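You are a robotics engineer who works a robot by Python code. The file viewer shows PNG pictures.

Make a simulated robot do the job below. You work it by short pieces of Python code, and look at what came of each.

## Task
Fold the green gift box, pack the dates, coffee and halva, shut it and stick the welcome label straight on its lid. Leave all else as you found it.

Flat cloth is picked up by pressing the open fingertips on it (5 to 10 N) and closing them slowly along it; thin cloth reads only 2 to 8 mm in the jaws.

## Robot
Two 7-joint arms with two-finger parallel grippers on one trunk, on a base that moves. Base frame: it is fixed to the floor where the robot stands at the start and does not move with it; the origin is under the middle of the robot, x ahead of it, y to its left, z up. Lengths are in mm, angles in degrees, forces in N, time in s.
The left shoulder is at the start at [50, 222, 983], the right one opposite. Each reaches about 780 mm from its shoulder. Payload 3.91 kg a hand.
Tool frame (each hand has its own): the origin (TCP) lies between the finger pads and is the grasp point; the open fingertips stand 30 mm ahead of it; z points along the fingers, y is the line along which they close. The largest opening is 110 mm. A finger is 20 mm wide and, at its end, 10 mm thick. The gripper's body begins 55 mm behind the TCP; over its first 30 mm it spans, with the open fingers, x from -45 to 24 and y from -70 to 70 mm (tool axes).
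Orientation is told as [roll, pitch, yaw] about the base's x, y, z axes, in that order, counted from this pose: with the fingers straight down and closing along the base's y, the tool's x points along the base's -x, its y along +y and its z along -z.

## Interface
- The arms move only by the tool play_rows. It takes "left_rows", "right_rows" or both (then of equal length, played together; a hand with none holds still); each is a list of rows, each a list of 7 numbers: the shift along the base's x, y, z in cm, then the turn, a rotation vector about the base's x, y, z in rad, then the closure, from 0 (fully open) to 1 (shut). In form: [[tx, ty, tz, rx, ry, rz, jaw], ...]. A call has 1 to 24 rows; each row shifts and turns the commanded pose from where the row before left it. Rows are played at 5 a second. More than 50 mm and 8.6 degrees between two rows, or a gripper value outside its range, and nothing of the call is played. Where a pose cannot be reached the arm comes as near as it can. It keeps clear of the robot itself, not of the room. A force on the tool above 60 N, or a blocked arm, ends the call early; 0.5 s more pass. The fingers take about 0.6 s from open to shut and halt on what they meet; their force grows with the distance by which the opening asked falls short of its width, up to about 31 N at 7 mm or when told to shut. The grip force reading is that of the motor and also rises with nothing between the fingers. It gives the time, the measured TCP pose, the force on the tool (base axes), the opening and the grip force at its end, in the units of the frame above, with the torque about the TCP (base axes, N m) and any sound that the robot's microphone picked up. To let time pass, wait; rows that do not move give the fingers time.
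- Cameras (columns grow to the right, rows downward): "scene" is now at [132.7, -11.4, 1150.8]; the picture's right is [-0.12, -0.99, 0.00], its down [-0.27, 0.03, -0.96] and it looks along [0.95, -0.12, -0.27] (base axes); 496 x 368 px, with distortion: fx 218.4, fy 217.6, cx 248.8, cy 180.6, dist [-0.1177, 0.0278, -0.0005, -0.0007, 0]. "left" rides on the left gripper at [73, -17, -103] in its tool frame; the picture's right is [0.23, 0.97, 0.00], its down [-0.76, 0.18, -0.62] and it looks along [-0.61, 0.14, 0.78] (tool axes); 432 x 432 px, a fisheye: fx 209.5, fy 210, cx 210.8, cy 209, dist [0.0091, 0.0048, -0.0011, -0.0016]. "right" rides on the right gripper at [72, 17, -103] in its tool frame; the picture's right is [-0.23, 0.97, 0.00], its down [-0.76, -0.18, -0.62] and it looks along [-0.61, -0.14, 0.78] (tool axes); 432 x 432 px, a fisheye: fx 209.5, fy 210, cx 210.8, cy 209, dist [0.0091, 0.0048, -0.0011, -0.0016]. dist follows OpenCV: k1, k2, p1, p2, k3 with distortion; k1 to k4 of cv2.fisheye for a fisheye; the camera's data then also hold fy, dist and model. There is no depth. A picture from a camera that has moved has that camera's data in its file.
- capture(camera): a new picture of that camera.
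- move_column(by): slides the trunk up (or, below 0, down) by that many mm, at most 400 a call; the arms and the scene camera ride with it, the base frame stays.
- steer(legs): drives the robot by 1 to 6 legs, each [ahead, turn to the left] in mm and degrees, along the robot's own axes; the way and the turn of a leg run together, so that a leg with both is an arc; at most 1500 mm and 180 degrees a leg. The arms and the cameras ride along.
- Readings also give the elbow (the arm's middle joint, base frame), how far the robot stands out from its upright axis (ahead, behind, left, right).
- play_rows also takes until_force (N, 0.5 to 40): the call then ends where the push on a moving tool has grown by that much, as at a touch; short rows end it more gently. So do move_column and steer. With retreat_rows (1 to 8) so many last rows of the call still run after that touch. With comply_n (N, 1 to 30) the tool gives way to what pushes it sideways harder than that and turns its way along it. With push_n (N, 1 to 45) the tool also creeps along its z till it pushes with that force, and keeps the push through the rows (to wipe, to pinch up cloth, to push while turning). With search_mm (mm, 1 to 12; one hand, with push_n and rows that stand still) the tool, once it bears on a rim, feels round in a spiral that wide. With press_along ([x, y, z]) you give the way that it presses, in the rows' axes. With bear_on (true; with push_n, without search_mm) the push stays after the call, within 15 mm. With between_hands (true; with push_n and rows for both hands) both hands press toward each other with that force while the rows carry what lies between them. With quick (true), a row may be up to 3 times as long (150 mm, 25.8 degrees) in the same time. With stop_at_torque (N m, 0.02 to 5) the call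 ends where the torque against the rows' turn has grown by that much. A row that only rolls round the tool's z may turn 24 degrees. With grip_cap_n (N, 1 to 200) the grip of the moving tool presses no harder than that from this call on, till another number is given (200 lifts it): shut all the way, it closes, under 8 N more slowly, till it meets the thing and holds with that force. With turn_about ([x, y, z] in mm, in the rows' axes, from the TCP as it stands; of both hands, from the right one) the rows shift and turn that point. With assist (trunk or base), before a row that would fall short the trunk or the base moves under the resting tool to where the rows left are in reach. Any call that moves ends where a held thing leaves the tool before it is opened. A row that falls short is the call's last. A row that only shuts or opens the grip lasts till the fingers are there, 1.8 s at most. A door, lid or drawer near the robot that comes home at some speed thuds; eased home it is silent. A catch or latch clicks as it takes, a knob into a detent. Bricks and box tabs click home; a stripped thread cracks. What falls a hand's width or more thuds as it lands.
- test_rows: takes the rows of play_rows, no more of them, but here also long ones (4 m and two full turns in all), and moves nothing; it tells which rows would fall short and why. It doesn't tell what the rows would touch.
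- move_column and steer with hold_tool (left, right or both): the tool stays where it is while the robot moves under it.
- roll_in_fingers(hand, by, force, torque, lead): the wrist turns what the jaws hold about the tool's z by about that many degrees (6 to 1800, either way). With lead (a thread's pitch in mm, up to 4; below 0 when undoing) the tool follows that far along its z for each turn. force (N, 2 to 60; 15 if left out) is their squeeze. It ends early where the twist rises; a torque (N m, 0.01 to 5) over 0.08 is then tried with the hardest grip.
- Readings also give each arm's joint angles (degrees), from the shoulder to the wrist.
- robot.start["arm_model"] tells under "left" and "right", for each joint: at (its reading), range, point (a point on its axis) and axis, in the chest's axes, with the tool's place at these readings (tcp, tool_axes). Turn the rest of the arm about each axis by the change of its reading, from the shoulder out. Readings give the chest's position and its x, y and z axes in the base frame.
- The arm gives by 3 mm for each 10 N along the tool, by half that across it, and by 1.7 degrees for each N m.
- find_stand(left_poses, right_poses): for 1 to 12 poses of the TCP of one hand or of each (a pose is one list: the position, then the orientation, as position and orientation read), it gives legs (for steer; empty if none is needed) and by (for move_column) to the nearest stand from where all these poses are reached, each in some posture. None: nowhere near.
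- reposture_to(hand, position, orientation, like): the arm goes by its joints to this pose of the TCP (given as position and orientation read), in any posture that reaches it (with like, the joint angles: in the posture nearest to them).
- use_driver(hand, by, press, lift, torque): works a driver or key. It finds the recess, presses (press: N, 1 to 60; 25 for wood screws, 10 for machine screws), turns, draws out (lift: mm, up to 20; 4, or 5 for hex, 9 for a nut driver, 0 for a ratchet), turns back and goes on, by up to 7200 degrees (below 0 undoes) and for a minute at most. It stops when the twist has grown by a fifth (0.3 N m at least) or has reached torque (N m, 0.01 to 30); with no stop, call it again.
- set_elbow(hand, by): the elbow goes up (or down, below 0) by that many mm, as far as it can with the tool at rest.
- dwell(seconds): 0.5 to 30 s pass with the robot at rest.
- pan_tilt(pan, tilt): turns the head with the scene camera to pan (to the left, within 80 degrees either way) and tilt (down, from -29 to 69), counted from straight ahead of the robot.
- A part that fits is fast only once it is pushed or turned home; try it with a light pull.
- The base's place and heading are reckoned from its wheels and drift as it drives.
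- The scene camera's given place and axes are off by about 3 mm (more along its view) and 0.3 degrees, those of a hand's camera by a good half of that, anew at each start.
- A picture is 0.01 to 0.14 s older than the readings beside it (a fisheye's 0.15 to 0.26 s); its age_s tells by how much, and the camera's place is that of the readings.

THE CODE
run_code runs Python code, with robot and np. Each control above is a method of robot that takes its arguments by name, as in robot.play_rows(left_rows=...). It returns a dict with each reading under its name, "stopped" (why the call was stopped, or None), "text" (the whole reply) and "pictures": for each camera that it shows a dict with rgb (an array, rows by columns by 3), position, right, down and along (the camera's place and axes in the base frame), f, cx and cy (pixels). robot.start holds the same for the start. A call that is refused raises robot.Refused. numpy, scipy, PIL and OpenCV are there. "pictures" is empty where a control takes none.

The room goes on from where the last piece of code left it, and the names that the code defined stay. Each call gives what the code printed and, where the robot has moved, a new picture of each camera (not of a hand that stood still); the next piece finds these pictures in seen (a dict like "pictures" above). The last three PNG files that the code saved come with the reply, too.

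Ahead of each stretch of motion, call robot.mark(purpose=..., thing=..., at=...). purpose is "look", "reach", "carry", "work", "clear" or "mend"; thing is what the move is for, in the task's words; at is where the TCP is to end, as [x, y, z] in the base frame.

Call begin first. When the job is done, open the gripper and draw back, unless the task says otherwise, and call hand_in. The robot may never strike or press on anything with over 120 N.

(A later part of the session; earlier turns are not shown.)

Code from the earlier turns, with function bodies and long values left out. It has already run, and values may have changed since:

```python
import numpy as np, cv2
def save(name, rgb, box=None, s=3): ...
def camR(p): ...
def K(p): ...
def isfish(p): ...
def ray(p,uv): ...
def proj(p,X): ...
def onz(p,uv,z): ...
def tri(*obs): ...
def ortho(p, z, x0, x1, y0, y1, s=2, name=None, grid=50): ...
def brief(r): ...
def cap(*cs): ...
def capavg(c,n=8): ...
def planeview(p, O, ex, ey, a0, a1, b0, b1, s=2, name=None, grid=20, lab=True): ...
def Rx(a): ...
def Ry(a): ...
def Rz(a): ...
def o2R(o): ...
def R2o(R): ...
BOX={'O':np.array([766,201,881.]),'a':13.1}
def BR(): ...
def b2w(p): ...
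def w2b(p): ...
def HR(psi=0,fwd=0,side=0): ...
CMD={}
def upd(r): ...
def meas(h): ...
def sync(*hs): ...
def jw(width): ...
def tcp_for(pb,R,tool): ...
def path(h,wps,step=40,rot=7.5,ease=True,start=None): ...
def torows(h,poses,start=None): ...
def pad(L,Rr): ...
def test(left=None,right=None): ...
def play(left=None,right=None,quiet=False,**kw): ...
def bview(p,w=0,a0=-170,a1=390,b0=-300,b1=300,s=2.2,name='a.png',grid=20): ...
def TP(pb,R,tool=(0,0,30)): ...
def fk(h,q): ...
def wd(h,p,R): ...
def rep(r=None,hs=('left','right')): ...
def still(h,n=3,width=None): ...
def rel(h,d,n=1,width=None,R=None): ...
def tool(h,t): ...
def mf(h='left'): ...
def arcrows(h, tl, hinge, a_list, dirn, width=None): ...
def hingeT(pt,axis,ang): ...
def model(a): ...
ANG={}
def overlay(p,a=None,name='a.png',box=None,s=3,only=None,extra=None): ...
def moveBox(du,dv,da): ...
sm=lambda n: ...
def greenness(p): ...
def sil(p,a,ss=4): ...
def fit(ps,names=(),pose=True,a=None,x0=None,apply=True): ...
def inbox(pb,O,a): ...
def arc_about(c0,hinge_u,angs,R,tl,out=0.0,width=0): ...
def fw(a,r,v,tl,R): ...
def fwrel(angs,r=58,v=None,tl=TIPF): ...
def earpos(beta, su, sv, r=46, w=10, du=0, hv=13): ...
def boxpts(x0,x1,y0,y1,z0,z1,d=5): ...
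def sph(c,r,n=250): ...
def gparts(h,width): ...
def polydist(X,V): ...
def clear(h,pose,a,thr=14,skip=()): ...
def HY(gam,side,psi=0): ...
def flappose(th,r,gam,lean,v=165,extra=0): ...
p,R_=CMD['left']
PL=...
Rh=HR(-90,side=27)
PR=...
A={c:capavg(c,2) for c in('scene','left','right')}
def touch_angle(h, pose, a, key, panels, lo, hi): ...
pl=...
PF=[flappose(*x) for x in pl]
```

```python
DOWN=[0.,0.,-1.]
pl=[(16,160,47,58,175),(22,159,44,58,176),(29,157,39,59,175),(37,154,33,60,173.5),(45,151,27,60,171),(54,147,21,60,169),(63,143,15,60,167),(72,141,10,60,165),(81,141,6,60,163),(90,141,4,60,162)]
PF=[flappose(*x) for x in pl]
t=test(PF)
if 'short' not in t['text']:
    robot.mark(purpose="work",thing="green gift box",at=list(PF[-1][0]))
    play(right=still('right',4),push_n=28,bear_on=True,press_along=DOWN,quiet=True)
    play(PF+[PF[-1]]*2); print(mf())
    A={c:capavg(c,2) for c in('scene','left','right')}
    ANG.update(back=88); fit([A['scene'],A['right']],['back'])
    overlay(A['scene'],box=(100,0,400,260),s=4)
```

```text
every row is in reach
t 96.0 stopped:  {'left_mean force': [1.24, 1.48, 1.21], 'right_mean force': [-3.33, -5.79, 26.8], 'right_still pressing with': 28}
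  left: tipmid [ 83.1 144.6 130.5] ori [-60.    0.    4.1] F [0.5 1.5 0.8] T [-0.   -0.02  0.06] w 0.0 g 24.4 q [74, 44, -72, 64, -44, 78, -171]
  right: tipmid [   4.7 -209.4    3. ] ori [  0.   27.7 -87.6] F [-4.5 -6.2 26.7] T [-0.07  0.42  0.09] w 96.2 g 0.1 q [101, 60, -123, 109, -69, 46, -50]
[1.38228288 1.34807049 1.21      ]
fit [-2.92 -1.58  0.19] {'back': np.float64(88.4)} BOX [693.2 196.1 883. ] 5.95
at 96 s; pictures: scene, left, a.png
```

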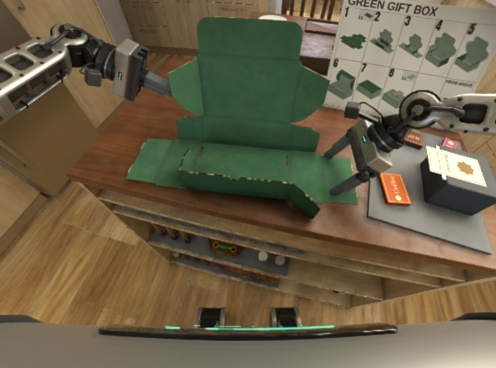

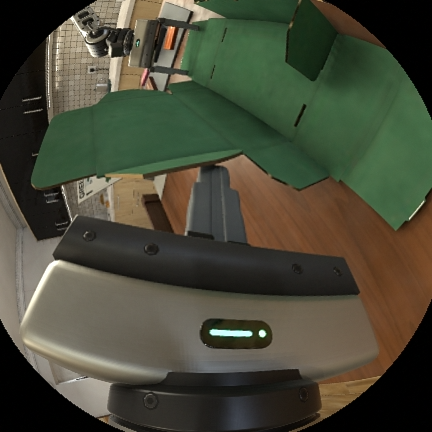

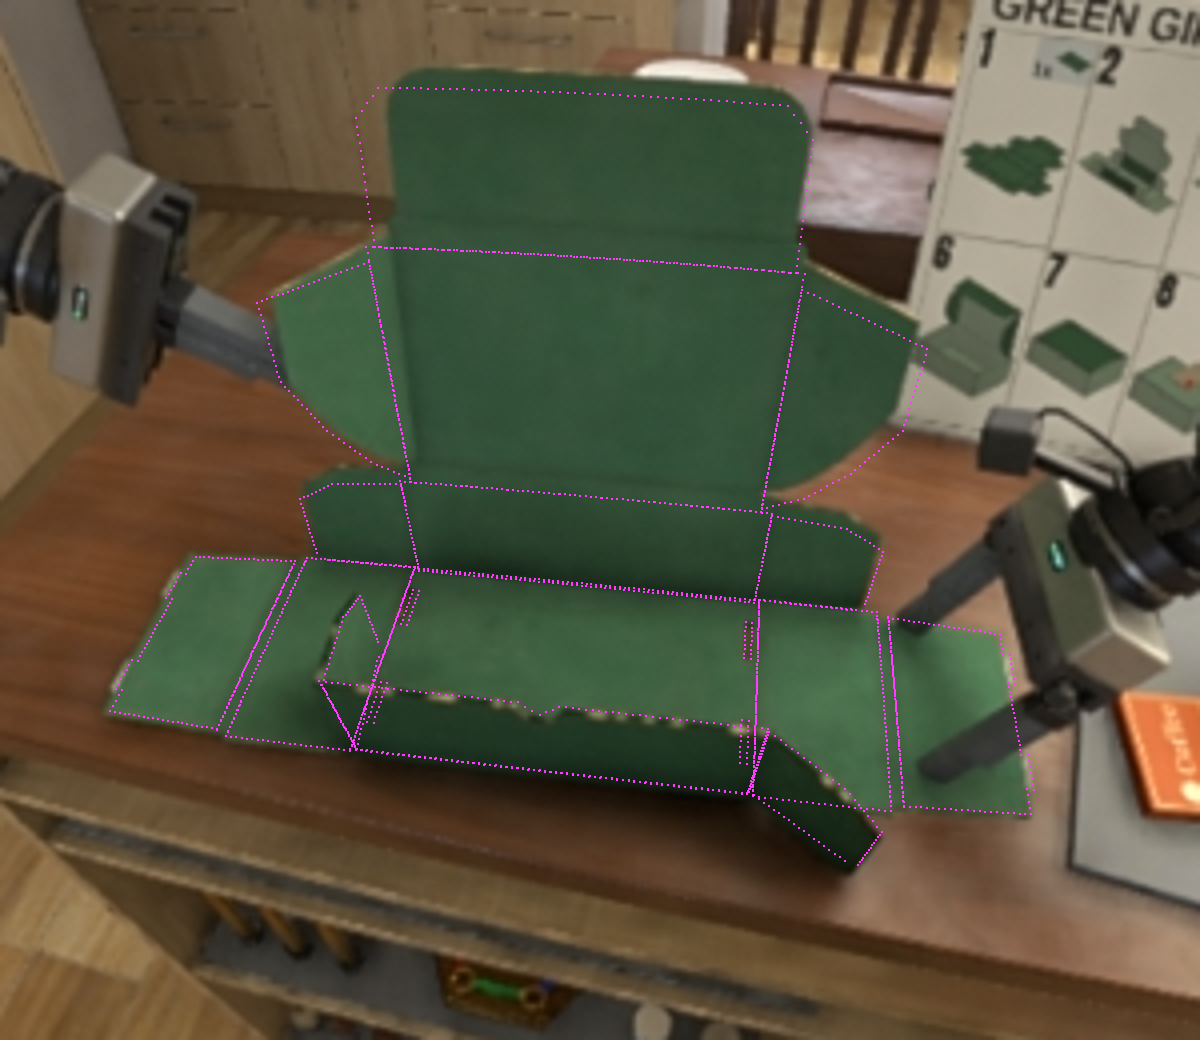

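```python
ANG.update(back=76,lid=5,flapL=12); fit([A['scene'],A['right'],A['left']],['back','lid','flapL'],pose=False)
VERT=np.array([(x,y,30) for x in(10,-10) for y in(10,-10)],float)
def tip_on(R,pt,n,gap=1.0):
    Rb=BR().T@R; n=np.array(n,float); sup=((VERT-[0,0,30])@Rb.T@n).max()
    return (TP(np.array(pt,float)-n*(sup+gap),R),R,1.0)
def backpose(th,r,v,lean,psi,gam=0):
    t=np.radians(th); n=np.array([-np.sin(t),0,np.cos(t)])
    return tip_on(HY(gam,-lean,psi),np.array([71.5,v,-1])+r*np.array([np.cos(t),0,np.sin(t)]),n)
print(tool('left',(0,0,30)))
pl=[(100,132,144,58,3),(110,132,143,54,7),(120,130,140,48,11),(129,124,132,42,15),(135,112,118,35,19),(138,96,101,28,22),(138,78,84,21,25),(138,60,70,14,28),(142,56,64,8,30),(147,56,62,4,30)]
PB=[backpose(*x) for x in pl]
for x,q in zip(pl,PB): print(x,round(wd('left',q[0],q[1])),clear('left',q,{**ANG,'back':x[0],'lid':0,'flapL':0},thr=18))
test(PB)
```

```text
fit [] {'back': np.float64(68.8), 'lid': np.float64(15.2), 'flapL': np.float64(32.2)} BOX [693.2 196.1 883. ] 5.95
[ 86.465308  145.8947644 130.5      ]
(100, 132, 144, 58, 3) 504 f+/flapL 2, f-/flapL 4
(110, 132, 143, 54, 7) 479 f+/flapL 2, f-/flapL 6
(120, 130, 140, 48, 11) 453 f+/flapL 2, f-/flapL 7
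(129, 124, 132, 42, 15) 431 f+/flapL 2, f-/flapL 8
(135, 112, 118, 35, 19) 420 f+/lid 16, f+/flapL 2, f-/lid 15, f-/flapL 8
(138, 96, 101, 28, 22) 420 f+/lid 4, f+/earfL 13, f+/flapL 2, f-/lid 8, f-/flapL 9
(138, 78, 84, 21, 25) 430 f+/back 10, f+/lid 2, f+/earbL 17, f+/flapL 12, f-/back 13, f-/lid 7
(138, 60, 70, 14, 28) 444 f+/back 2, f+/lid 3, f-/back 7, f-/lid 8
(142, 56, 64, 8, 30) 446 f+/back 2, f+/lid 6, f-/back 6, f-/lid 11
(147, 56, 62, 4, 30) 445 f+/back 2, f+/lid 5, f-/back 5, f-/lid 10
every row is in reach
at 96 s; pictures: scene
```

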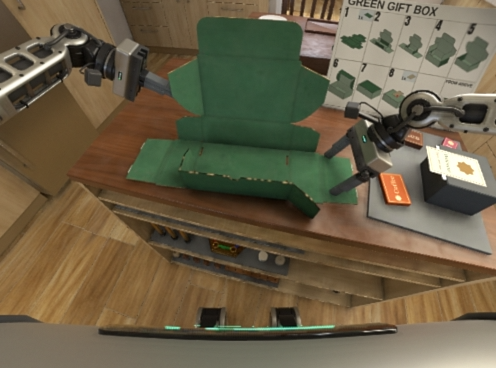

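```python
overlay(A['scene'],box=(100,0,400,260),s=4); overlay(A['left'],name='b.png',box=(0,0,432,260),s=3); overlay(A['right'],name='c.png',box=(0,0,432,260),s=3)
```

```text
at 96 s; pictures: a.png, b.png, c.png
```

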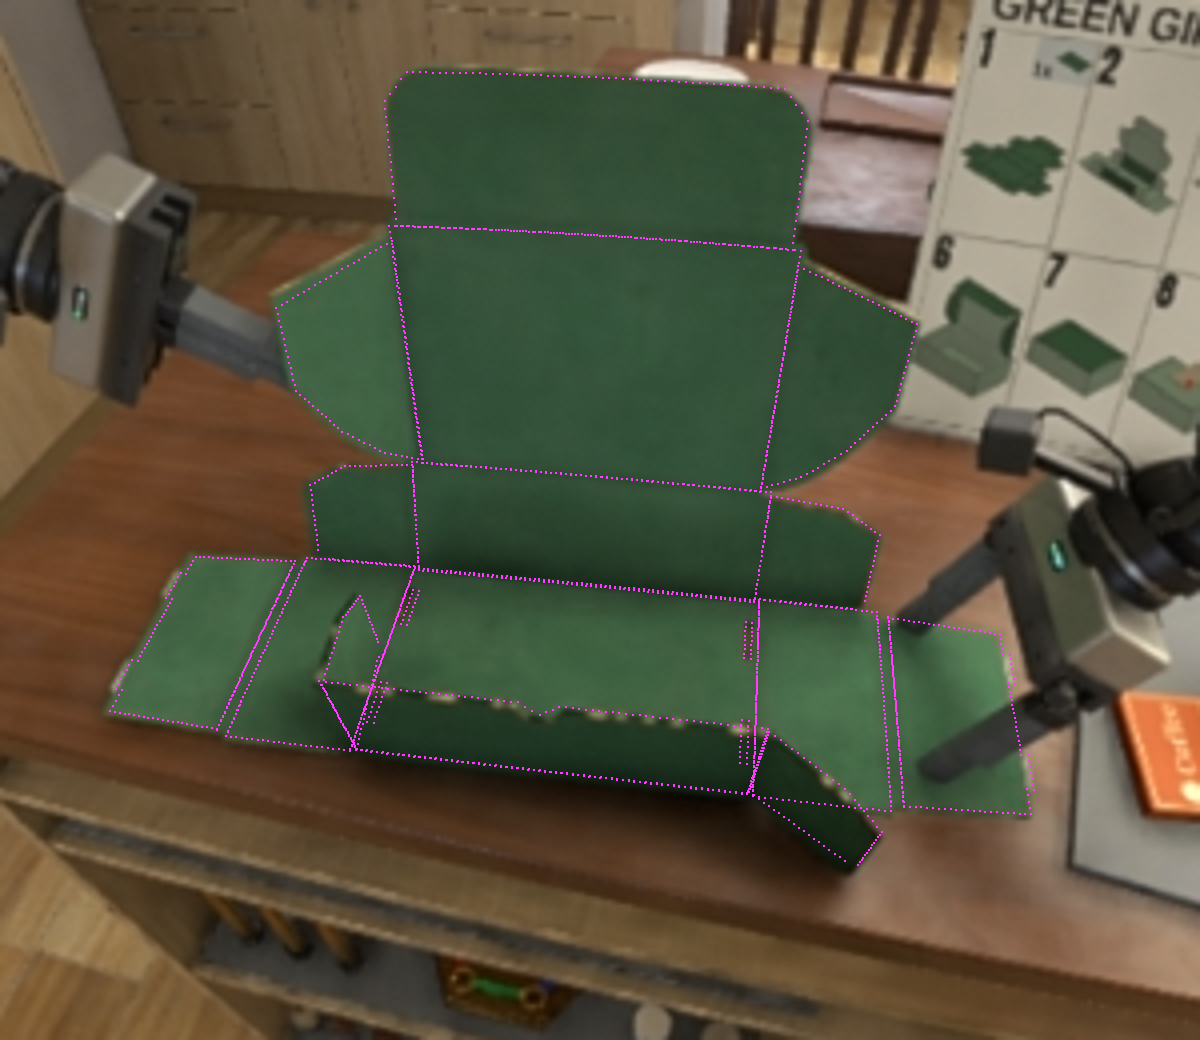

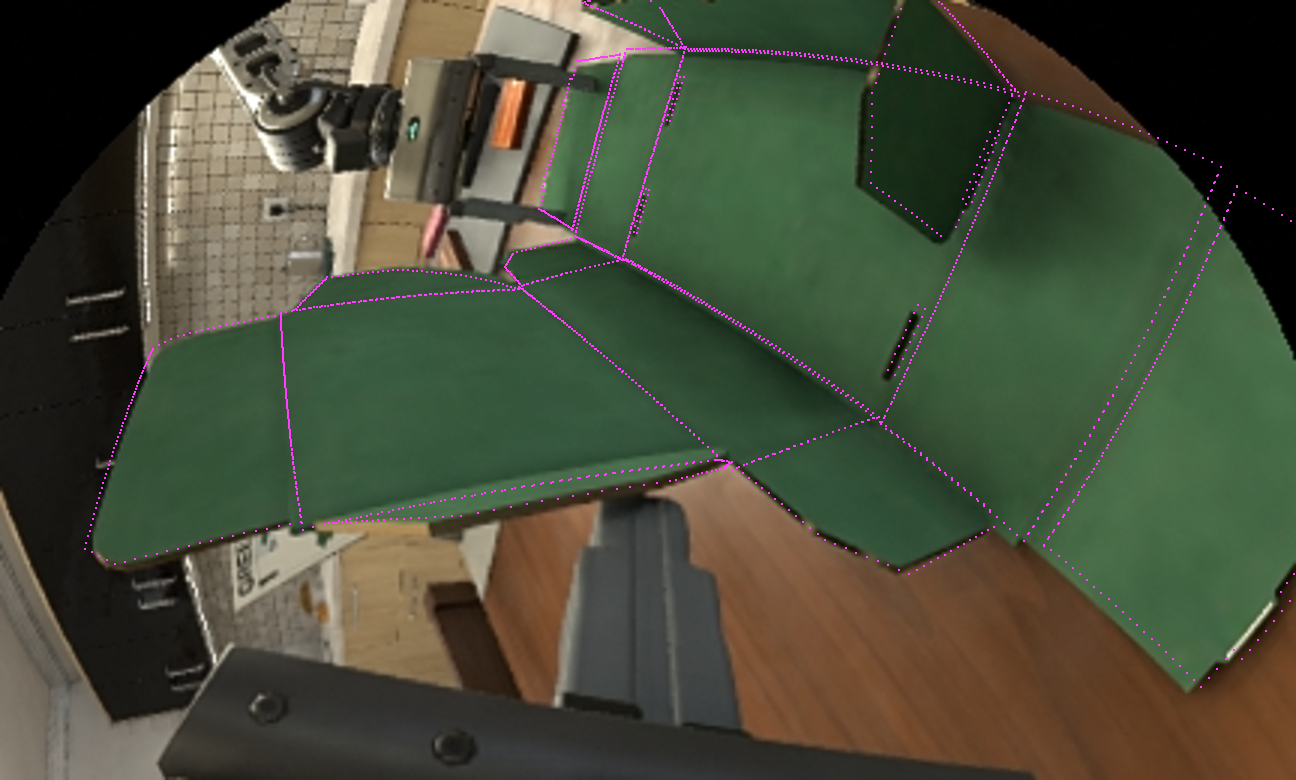

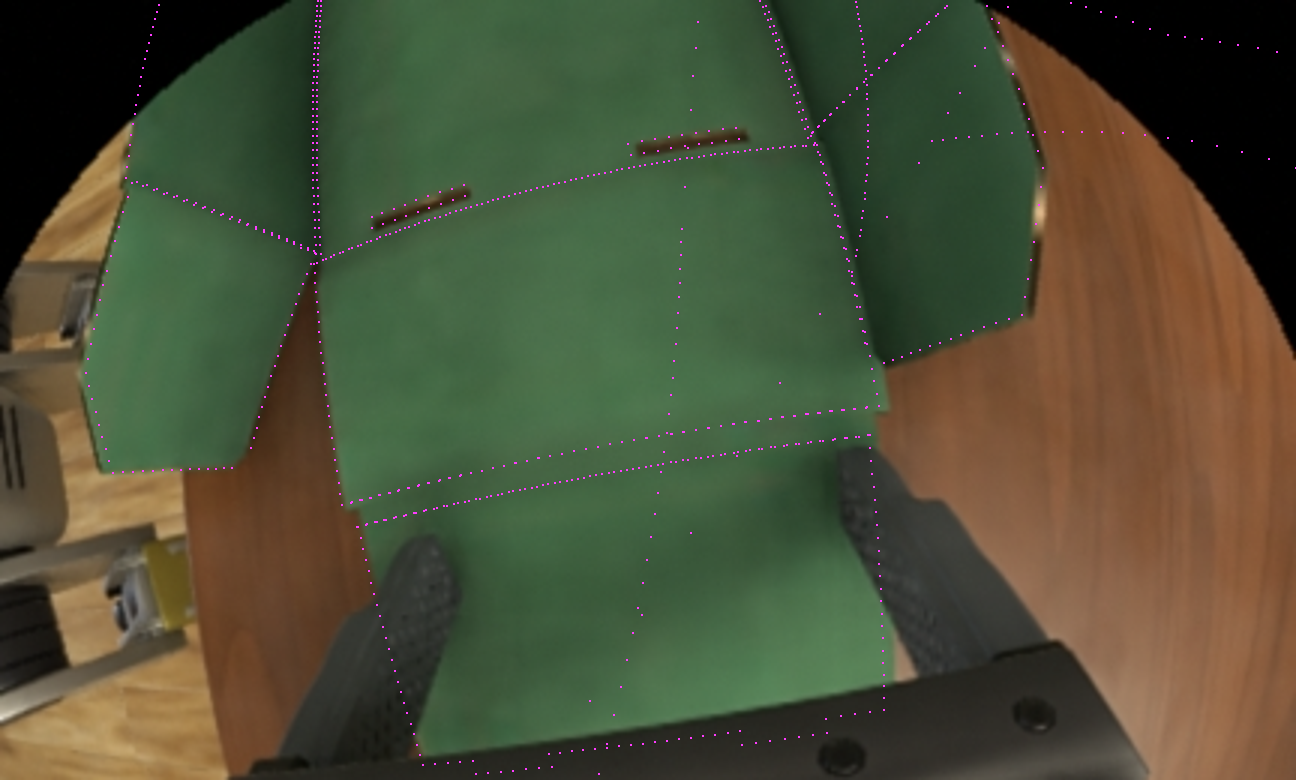

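```python
sync('left')
def tp(pb,R): return (TP(pb,R),R,1.0)
P=[tp([101,146,127],HY(4,-61,2)),tp([116,146,122],HY(4,-62,4)),tp([123,132,119],HY(3,-63,6)),tp([129,117,116],HY(3,-63,8)),tp([134,102,113],HY(2,-63,8)),tp([136,87,110],HY(2,-63,8))]
print([round(wd('left',q[0],q[1])) for q in P])
t=test(P)
if 'short' not in t['text']:
    robot.mark(purpose="work",thing="green gift box",at=list(P[-1][0]))
    play(P+[P[-1]]*2); print(mf())
    A={c:capavg(c,2) for c in('scene','left','right')}
    ANG.update(back=58,lid=9,flapL=28); fit([A['scene'],A['right'],A['left']],['back','lid','flapL'])
    overlay(A['scene'],box=(100,0,400,260),s=4)
```

```text
[532, 548, 554, 556, 560, 559]
every row is in reach
t 97.7 stopped:  {'left_mean force': [2.17, 7.02, 3.08], 'right_mean force': [-3.5, -7.16, 27.18], 'right_still pressing with': 28}
  left: tipmid [136.4  91.5 112.7] ori [-63.3   7.2   5.9] F [2.5 7.3 2.3] T [-0.13 -0.04  0.  ] w 0.0 g 24.1 q [75, 27, -72, 43, -44, 80, -170]
  right: tipmid [   7.  -207.8    3. ] ori [  0.   27.6 -87.8] F [-4.2 -5.8 26.6] T [-0.07  0.42  0.12] w 96.2 g 0.1 q [101, 60, -123, 109, -69, 46, -50]
[2.88557369 6.75742292 3.08      ]
fit [ 3.72 -2.48 -1.35] {'back': np.float64(58.9), 'lid': np.float64(10.3), 'flapL': np.float64(33.0)} BOX [697.1 194.1 883. ] 4.59
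at 98 s; pictures: scene, left, a.png
```

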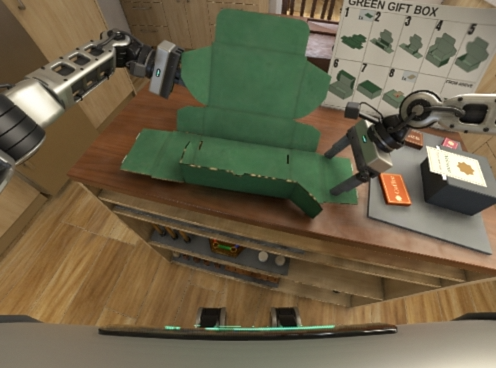

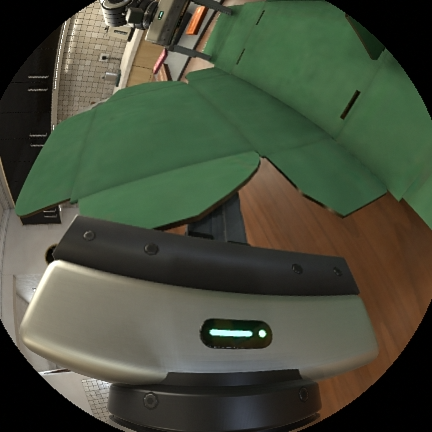

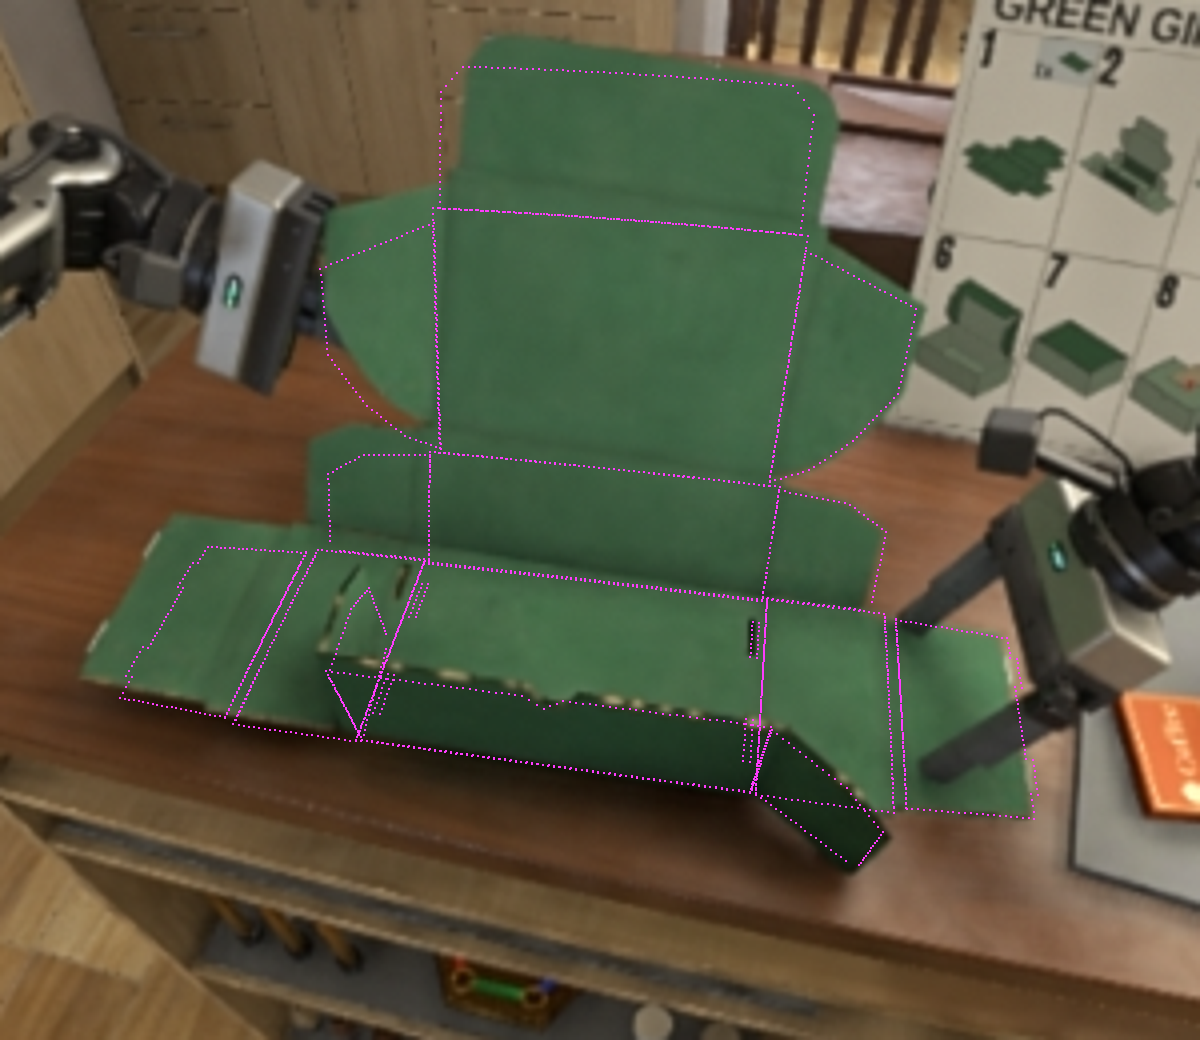

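```python
BOX['O']=np.array([693.2,196.1,883.]); BOX['a']=5.95
P=[tp([134,100,110],HY(2,-63,8)),tp([131,108,110],HY(2,-63,8))]
pl=[(73,120,108,63,8,1),(83,120,108,63,9,0),(93,120,107,62,10,-2),(103,119,106,60,12,-4),(112,117,104,56,14,-4)]
P+=[backpose(*x) for x in pl]
print([round(wd('left',q[0],q[1])) for q in P]); print([np.round(w2b(q[0]+30*q[1][:,2])).tolist() for q in P])
t=test(P)
if 'short' not in t['text']:
    play(P+[P[-1]]*2); print(mf())
    A={c:capavg(c,2) for c in('scene','left','right')}
    ANG.update(back=108,lid=9,flapL=14); fit([A['scene'],A['right'],A['left']],['back','lid','flapL'])
    overlay(A['scene'],box=(100,0,400,260),s=4)
```

```text
[559, 559, 549, 532, 518, 504, 483]
[[134.0, 100.0, 110.0], [131.0, 108.0, 110.0], [118.0, 108.0, 110.0], [97.0, 108.0, 117.0], [78.0, 107.0, 120.0], [58.0, 106.0, 118.0], [41.0, 104.0, 113.0]]
every row is in reach
t 99.6 stopped:  {'left_mean force': [1.14, 0.87, 0.06], 'right_mean force': [-3.71, -4.99, 26.8], 'right_still pressing with': 28}
  left: tipmid [ 40.3 104.3 113.4] ori [-55.7  11.7   4. ] F [0.9 1.7 0.9] T [0.   0.01 0.04] w 0.0 g 24.0 q [73, 46, -74, 77, -48, 75, -155]
  right: tipmid [   6.9 -207.5    3.1] ori [  0.   27.9 -87.6] F [-4.  -4.6 27.1] T [-0.05  0.39  0.17] w 96.2 g 0.2 q [101, 60, -123, 109, -69, 46, -50]
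[1.22404319 0.74714006 0.06      ]
fit [ 0.22  0.32 -0.21] {'back': np.float64(105.9), 'lid': np.float64(8.1), 'flapL': np.float64(18.2)} BOX [693.4 196.4 883. ] 5.74
at 100 s; pictures: scene, left, a.png
```

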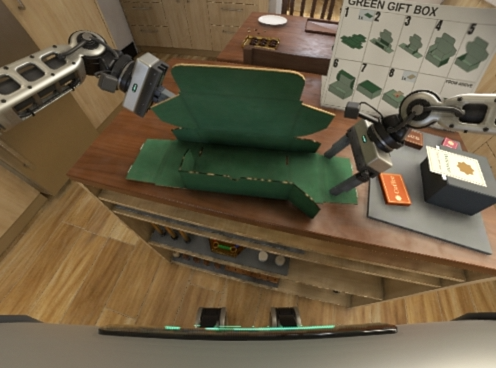

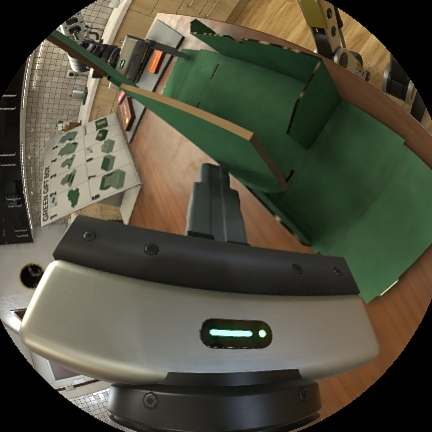

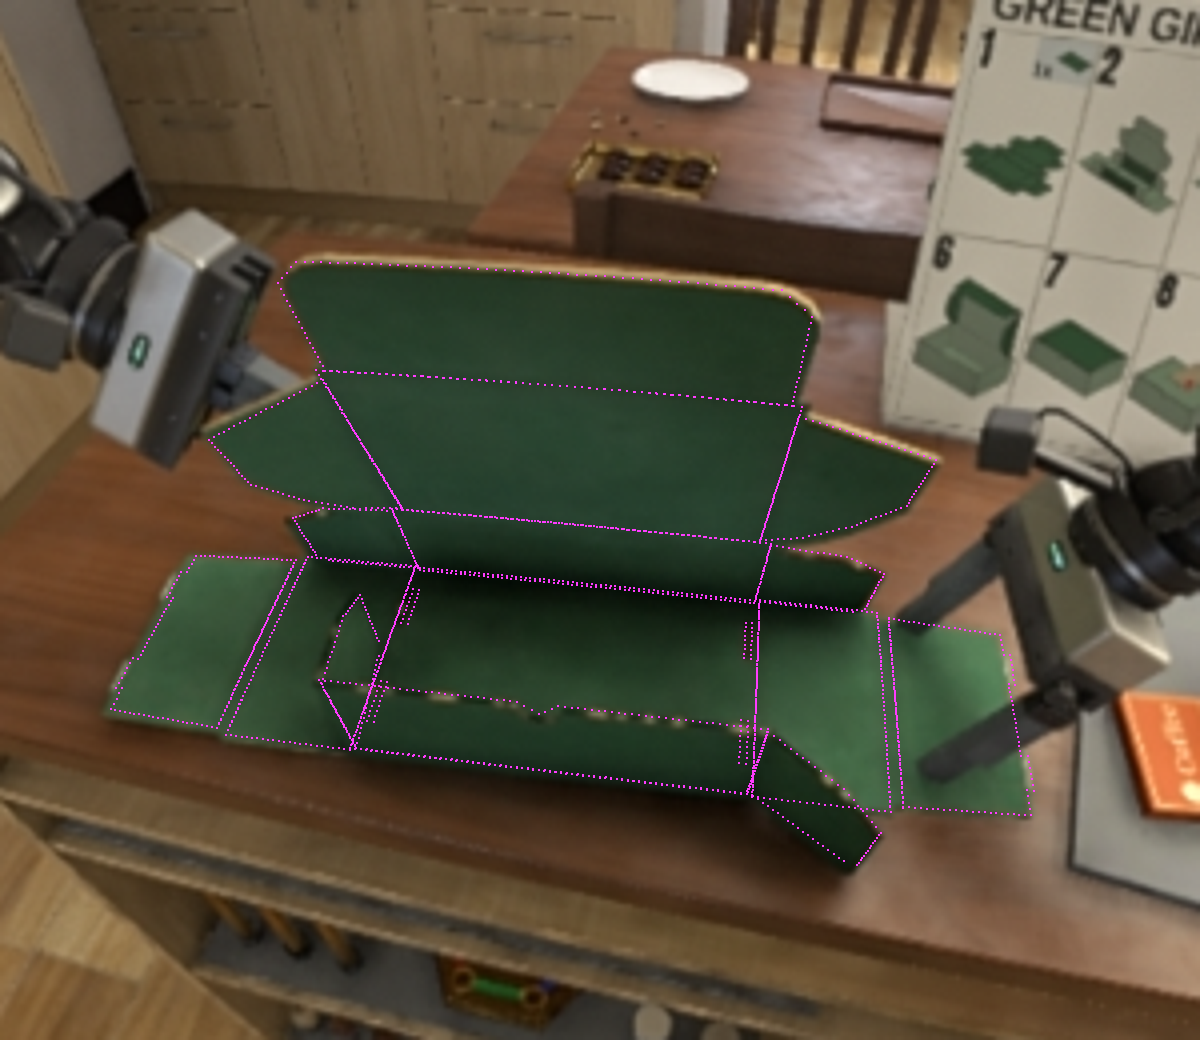

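```python
pl=[(120,110,100,50,16,-3),(127,100,94,43,18,-2),(132,88,88,36,20,0),(135,75,80,29,22,0),(137,64,72,22,25,0),(139,58,66,15,27,0),(142,56,62,9,29,0),(145,56,60,4,30,0)]
PB=[backpose(*x) for x in pl]
for x,q in zip(pl,PB): print(x,clear('left',q,{**ANG,'back':x[0],'lid':0},thr=15))
t=test(PB)
if 'short' not in t['text']:
    robot.mark(purpose="work",thing="green gift box",at=list(PB[-1][0]))
    play(PB+[PB[-1]]*2); print(mf())
    A={c:capavg(c,2) for c in('scene','left','right')}
    ANG.update(back=145,lid=3,flapL=14); fit([A['scene'],A['right']],['back','lid'])
    overlay(A['scene'],box=(100,50,400,280),s=4); overlay(A['right'],name='c.png',box=(0,0,432,260),s=3)
```

```text
(120, 110, 100, 50, 16, -3) f+/lid 4, f+/flapL 3, f-/lid 8, f-/flapL 8
(127, 100, 94, 43, 18, -2) f+/lid 2, f+/flapL 3, f-/lid 8, f-/flapL 12
(132, 88, 88, 36, 20, 0) f+/back 15, f+/lid 2, f+/flapL 7, f-/lid 8
(135, 75, 80, 29, 22, 0) f+/back 7, f+/lid 2, f+/flapL 14, f-/back 13, f-/lid 8
(137, 64, 72, 22, 25, 0) f+/back 2, f+/lid 2, f-/back 7, f-/lid 7
(139, 58, 66, 15, 27, 0) f+/back 2, f+/lid 5, f-/back 7, f-/lid 9
(142, 56, 62, 9, 29, 0) f+/back 2, f+/lid 6, f-/back 6, f-/lid 11
(145, 56, 60, 4, 30, 0) f+/back 2, f+/lid 5, f-/back 5, f-/lid 10
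every row is in reach
t 101.8 stopped:  {'left_mean force': [3.16, 7.23, 7.88], 'right_mean force': [-3.49, -5.95, 28.91], 'right_still pressing with': 28}
  left: tipmid [32.6 64.2 41.8] ori [-3.2  1.  30.3] F [3.3 8.  7.2] T [ 0.2  -0.01 -0.11] w 0.0 g 24.8 q [93, 26, -100, 89, -86, 78, -95]
  right: tipmid [   7.4 -207.8    3.1] ori [ -0.   27.8 -87.4] F [-2.9 -5.2 28.5] T [-0.05  0.47  0.17] w 96.2 g 0.0 q [101, 60, -123, 109, -69, 46, -50]
[3.86773566 6.87743563 7.88      ]
fit [-0.89  2.75  1.16] {'back': np.float64(139.2), 'lid': np.float64(4.5)} BOX [692.2 199.1 883. ] 6.91
at 102 s; pictures: scene, left, a.png, c.png
```

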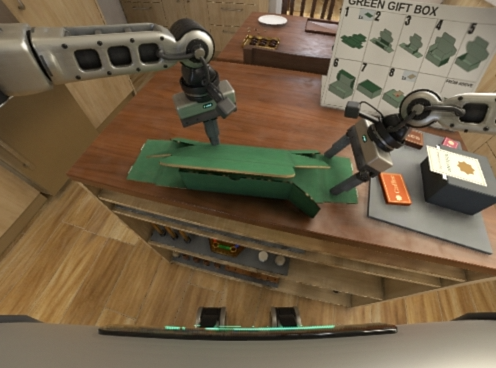

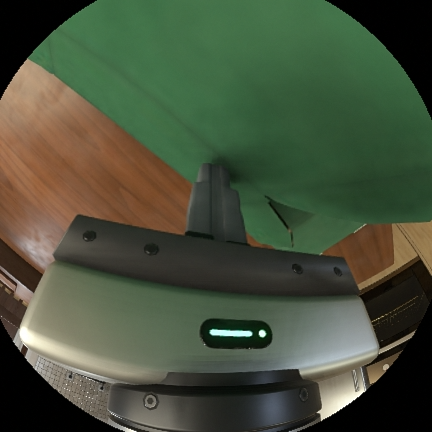

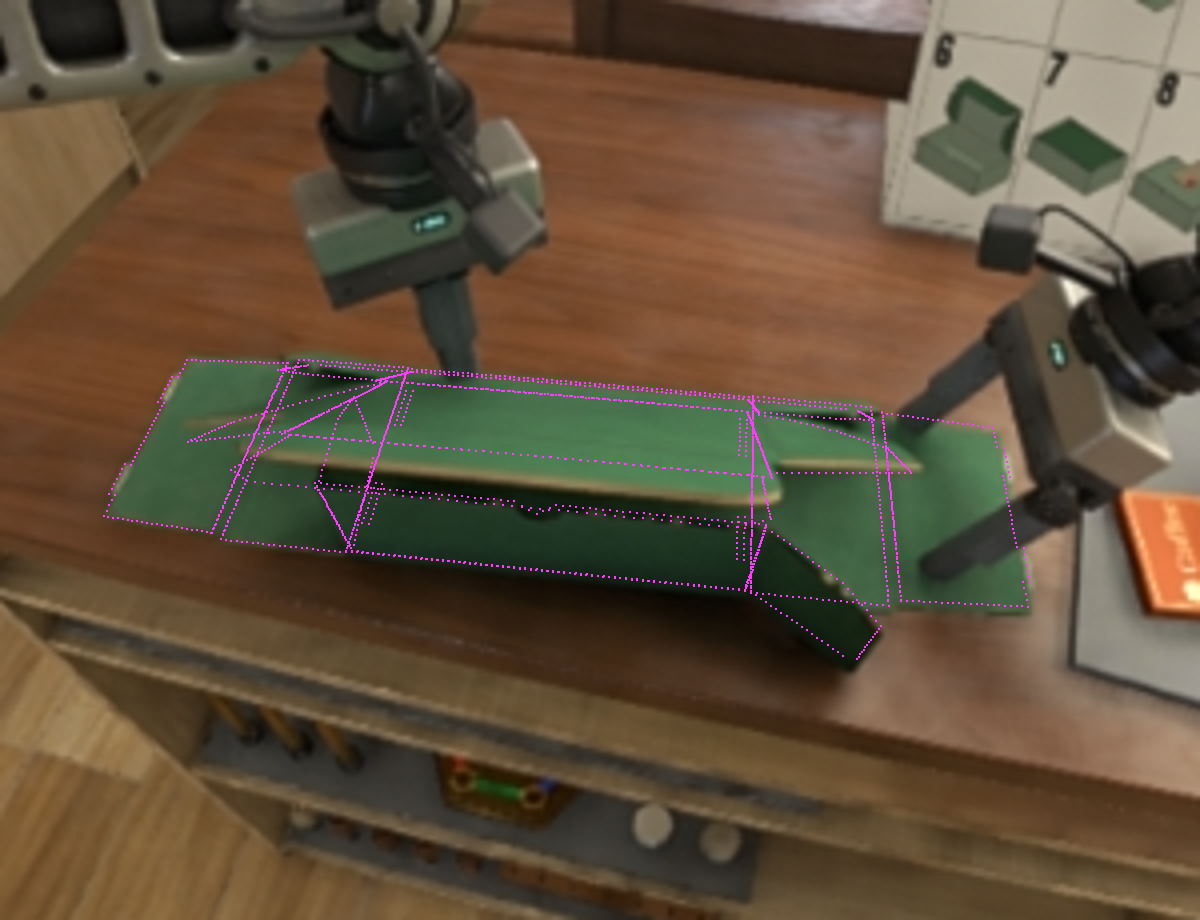

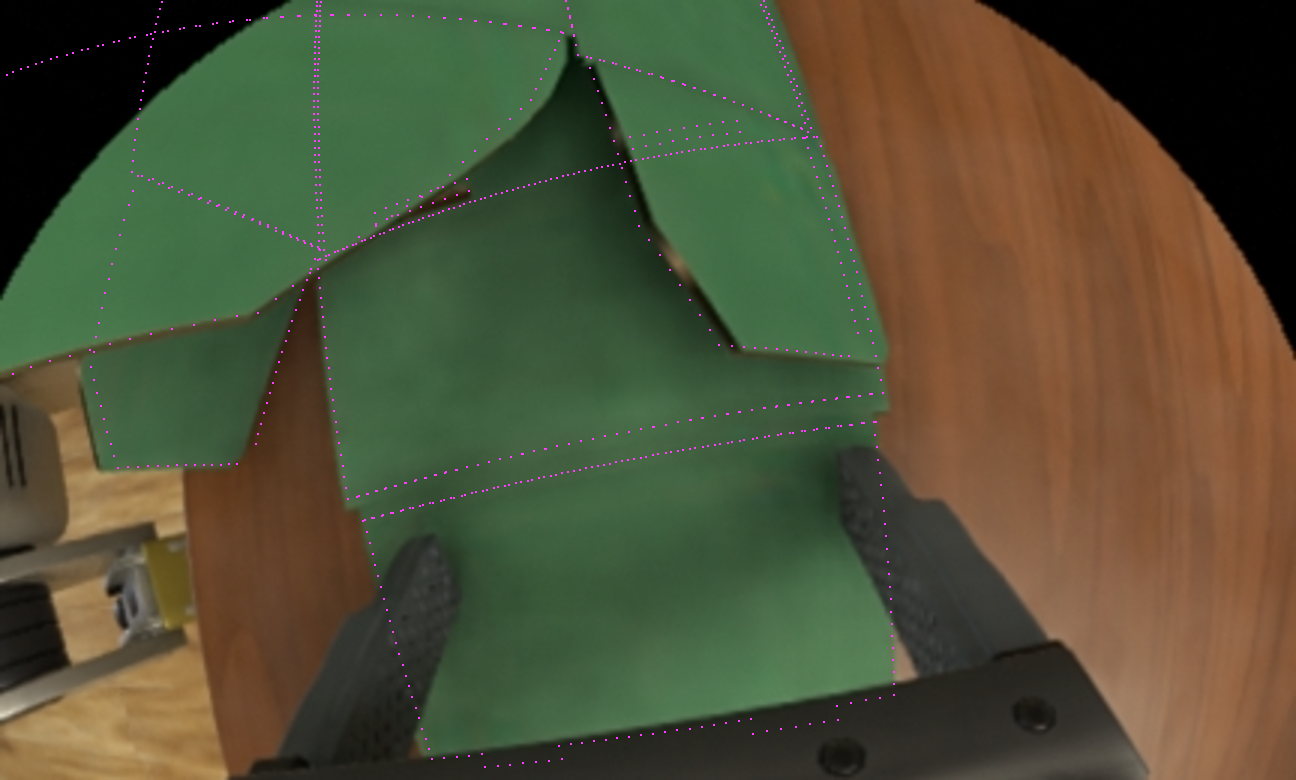

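```python
BOX['O']=np.array([693.0,197.0,883.]); BOX['a']=6.1
p,R_=CMD['left']
P=[(p+BR()@np.array([-0.8*i,min(i,2)*1.8,-3.4*i]),R_,1.0) for i in range(1,6)]
play(P,until_force=15)
A={c:capavg(c,2) for c in('scene','left','right')}
ANG.update(back=153,lid=-3,earbL=-50,earbR=-50); fit([A['scene'],A['right']],['back','lid','earbR'],pose=False)
overlay(A['scene'],box=(100,50,400,280),s=4); overlay(A['right'],name='c.png',box=(0,0,432,260),s=3)
```

```text
t 103.9 stopped: stopped in row 5 (left hand): the force on the tool changed by as much as was asked; the commanded pose now li {'right_still pressing with': 28}
  left: tipmid [32.7 62.3 39.7] ori [-3.6  1.1 30.1] F [1.6 0.6 4.4] T [ 0.01 -0.02  0.01] w 0.0 g 23.8 q [92, 26, -100, 89, -86, 78, -95]
  right: tipmid [   6.5 -208.5    3.1] ori [  0.   27.9 -87.9] F [-4.3 -5.  28.9] T [-0.04  0.47  0.13] w 96.2 g 0.0 q [101, 60, -123, 109, -69, 46, -50]
fit [] {'back': np.float64(132.9), 'lid': np.float64(14.2), 'earbR': np.float64(-37.2)} BOX [693. 197. 883.] 6.1
at 104 s; pictures: scene, a.png, c.png
```

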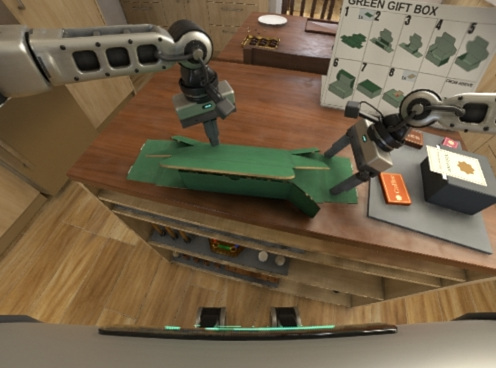

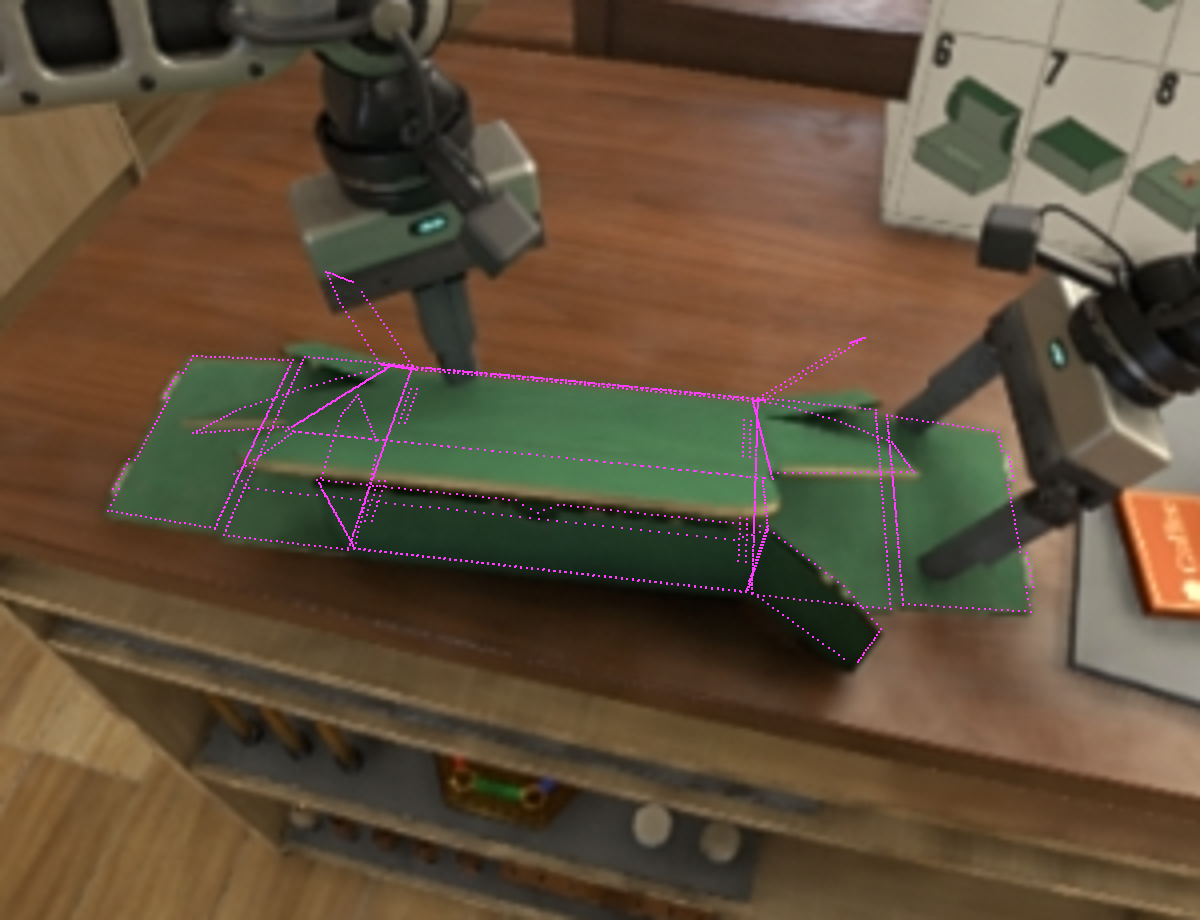

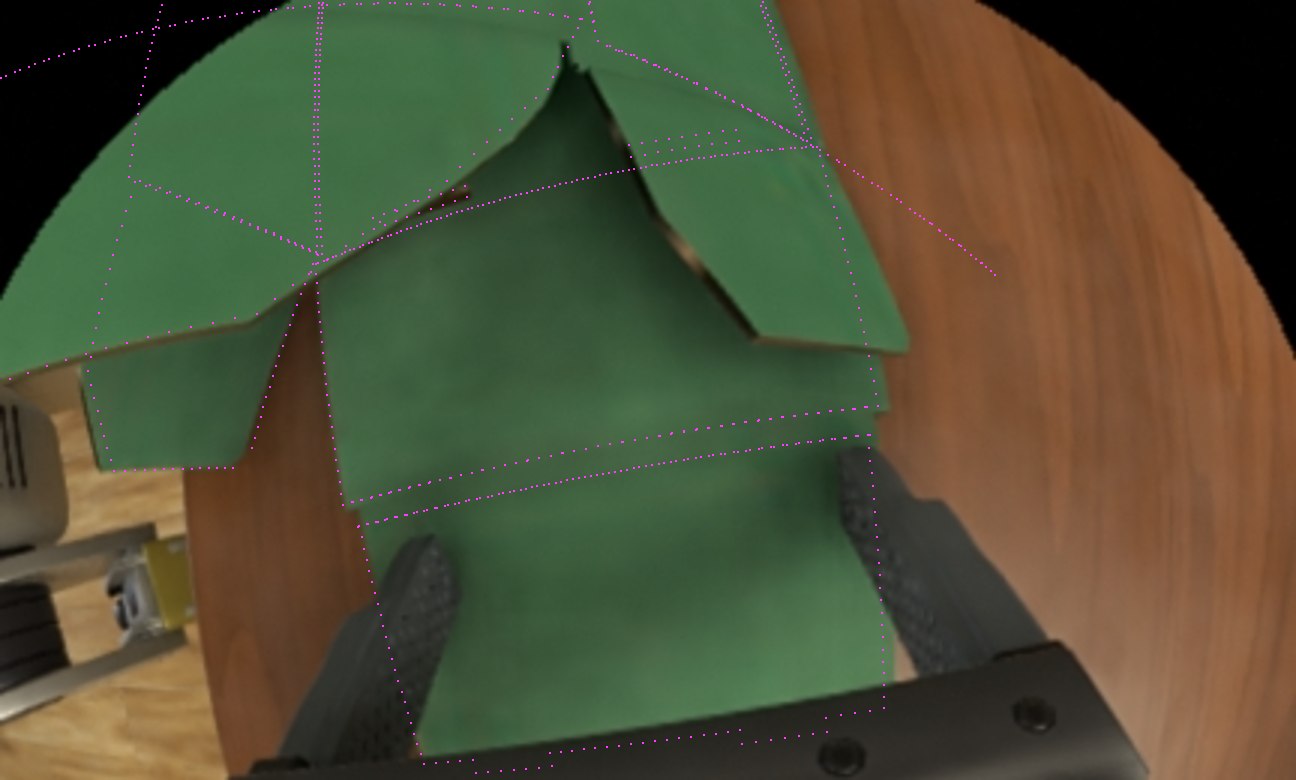

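```python
sync('left')
pl=[(138,60,68,12,27,0),(134,72,80,25,23,0),(129,88,90,37,20,-1),(122,104,99,48,17,-3),(112,114,105,56,14,-4),(101,118,108,60,12,-3),(90,118,110,62,10,-1),(79,116,113,63,9,1),(69,113,118,63,8,3),(61,108,128,63,8,6)]
PB=[backpose(*x) for x in pl]
print([round(wd('left',q[0],q[1])) for q in PB])
t=test(PB)
if 'short' not in t['text']:
    robot.mark(purpose="clear",thing="green gift box",at=list(PB[-1][0]))
    play(PB+[PB[-1]]*2); print(mf())
    A={c:capavg(c,2) for c in('scene','left','right')}
    ANG.update(back=68,lid=2,flapL=12,earbL=0,earbR=0); fit([A['scene'],A['right'],A['left']],['back','lid','flapL'])
    overlay(A['scene'],box=(100,0,400,260),s=4); overlay(A['left'],name='c.png',box=(0,0,432,260),s=3)
```

```text
[444, 440, 444, 461, 485, 506, 523, 539, 553, 560]
every row is in reach
Traceback (most recent call last):
  File "code55", line 9, in <module>
    play(PB+[PB[-1]]*2); print(mf())
    ~~~~^^^^^^^^^^^^^^^
  File "code9", line 68, in play
    r=robot.play_rows(**a,**kw); upd(r)
Refused: row 1 steps farther than a row can; nothing moved
at 104 s; pictures: scene
```

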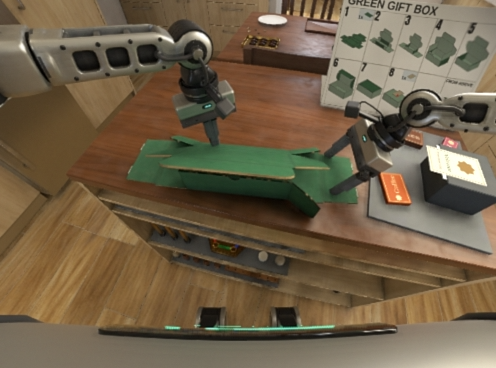

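```python
def dense(h,P,step=42,rot=8.0):
    return path(h,[(p,R,110*(1-j)) for p,R,j in P],step=step,rot=rot)
PB=dense('left',PB)
play(PB+[PB[-1]]*2); print(mf())
A={c:capavg(c,2) for c in('scene','left','right')}
ANG.update(back=68,lid=2,flapL=12,earbL=0,earbR=0); fit([A['scene'],A['right'],A['left']],['back','lid','flapL'])
overlay(A['scene'],box=(100,0,400,260),s=4); overlay(A['left'],name='c.png',box=(0,0,432,260),s=3)
```

```text
t 107.3 stopped:  {'left_mean force': [0.77, 0.64, -0.32], 'right_mean force': [-3.57, -4.88, 28.03], 'right_still pressing with': 28}
  left: tipmid [133.4 128.4  85.7] ori [-62.9   7.3   8.6] F [ 0.1  0.4 -0.2] T [ 0.02 -0.02 -0.01] w 0.0 g 23.9 q [71, 29, -68, 41, -47, 82, -172]
  right: tipmid [   6.7 -208.3    3.1] ori [  0.2  27.9 -87.7] F [-4.  -5.7 29.1] T [-0.03  0.5   0.18] w 96.2 g 0.1 q [101, 60, -123, 109, -69, 46, -51]
[ 0.83364922  0.55455295 -0.32      ]
fit [-0.43  0.19  0.15] {'back': np.float64(68.1), 'lid': np.float64(5.4), 'flapL': np.float64(11.1)} BOX [692.6 197.1 883. ] 6.25
at 107 s; pictures: scene, left, a.png, c.png
```

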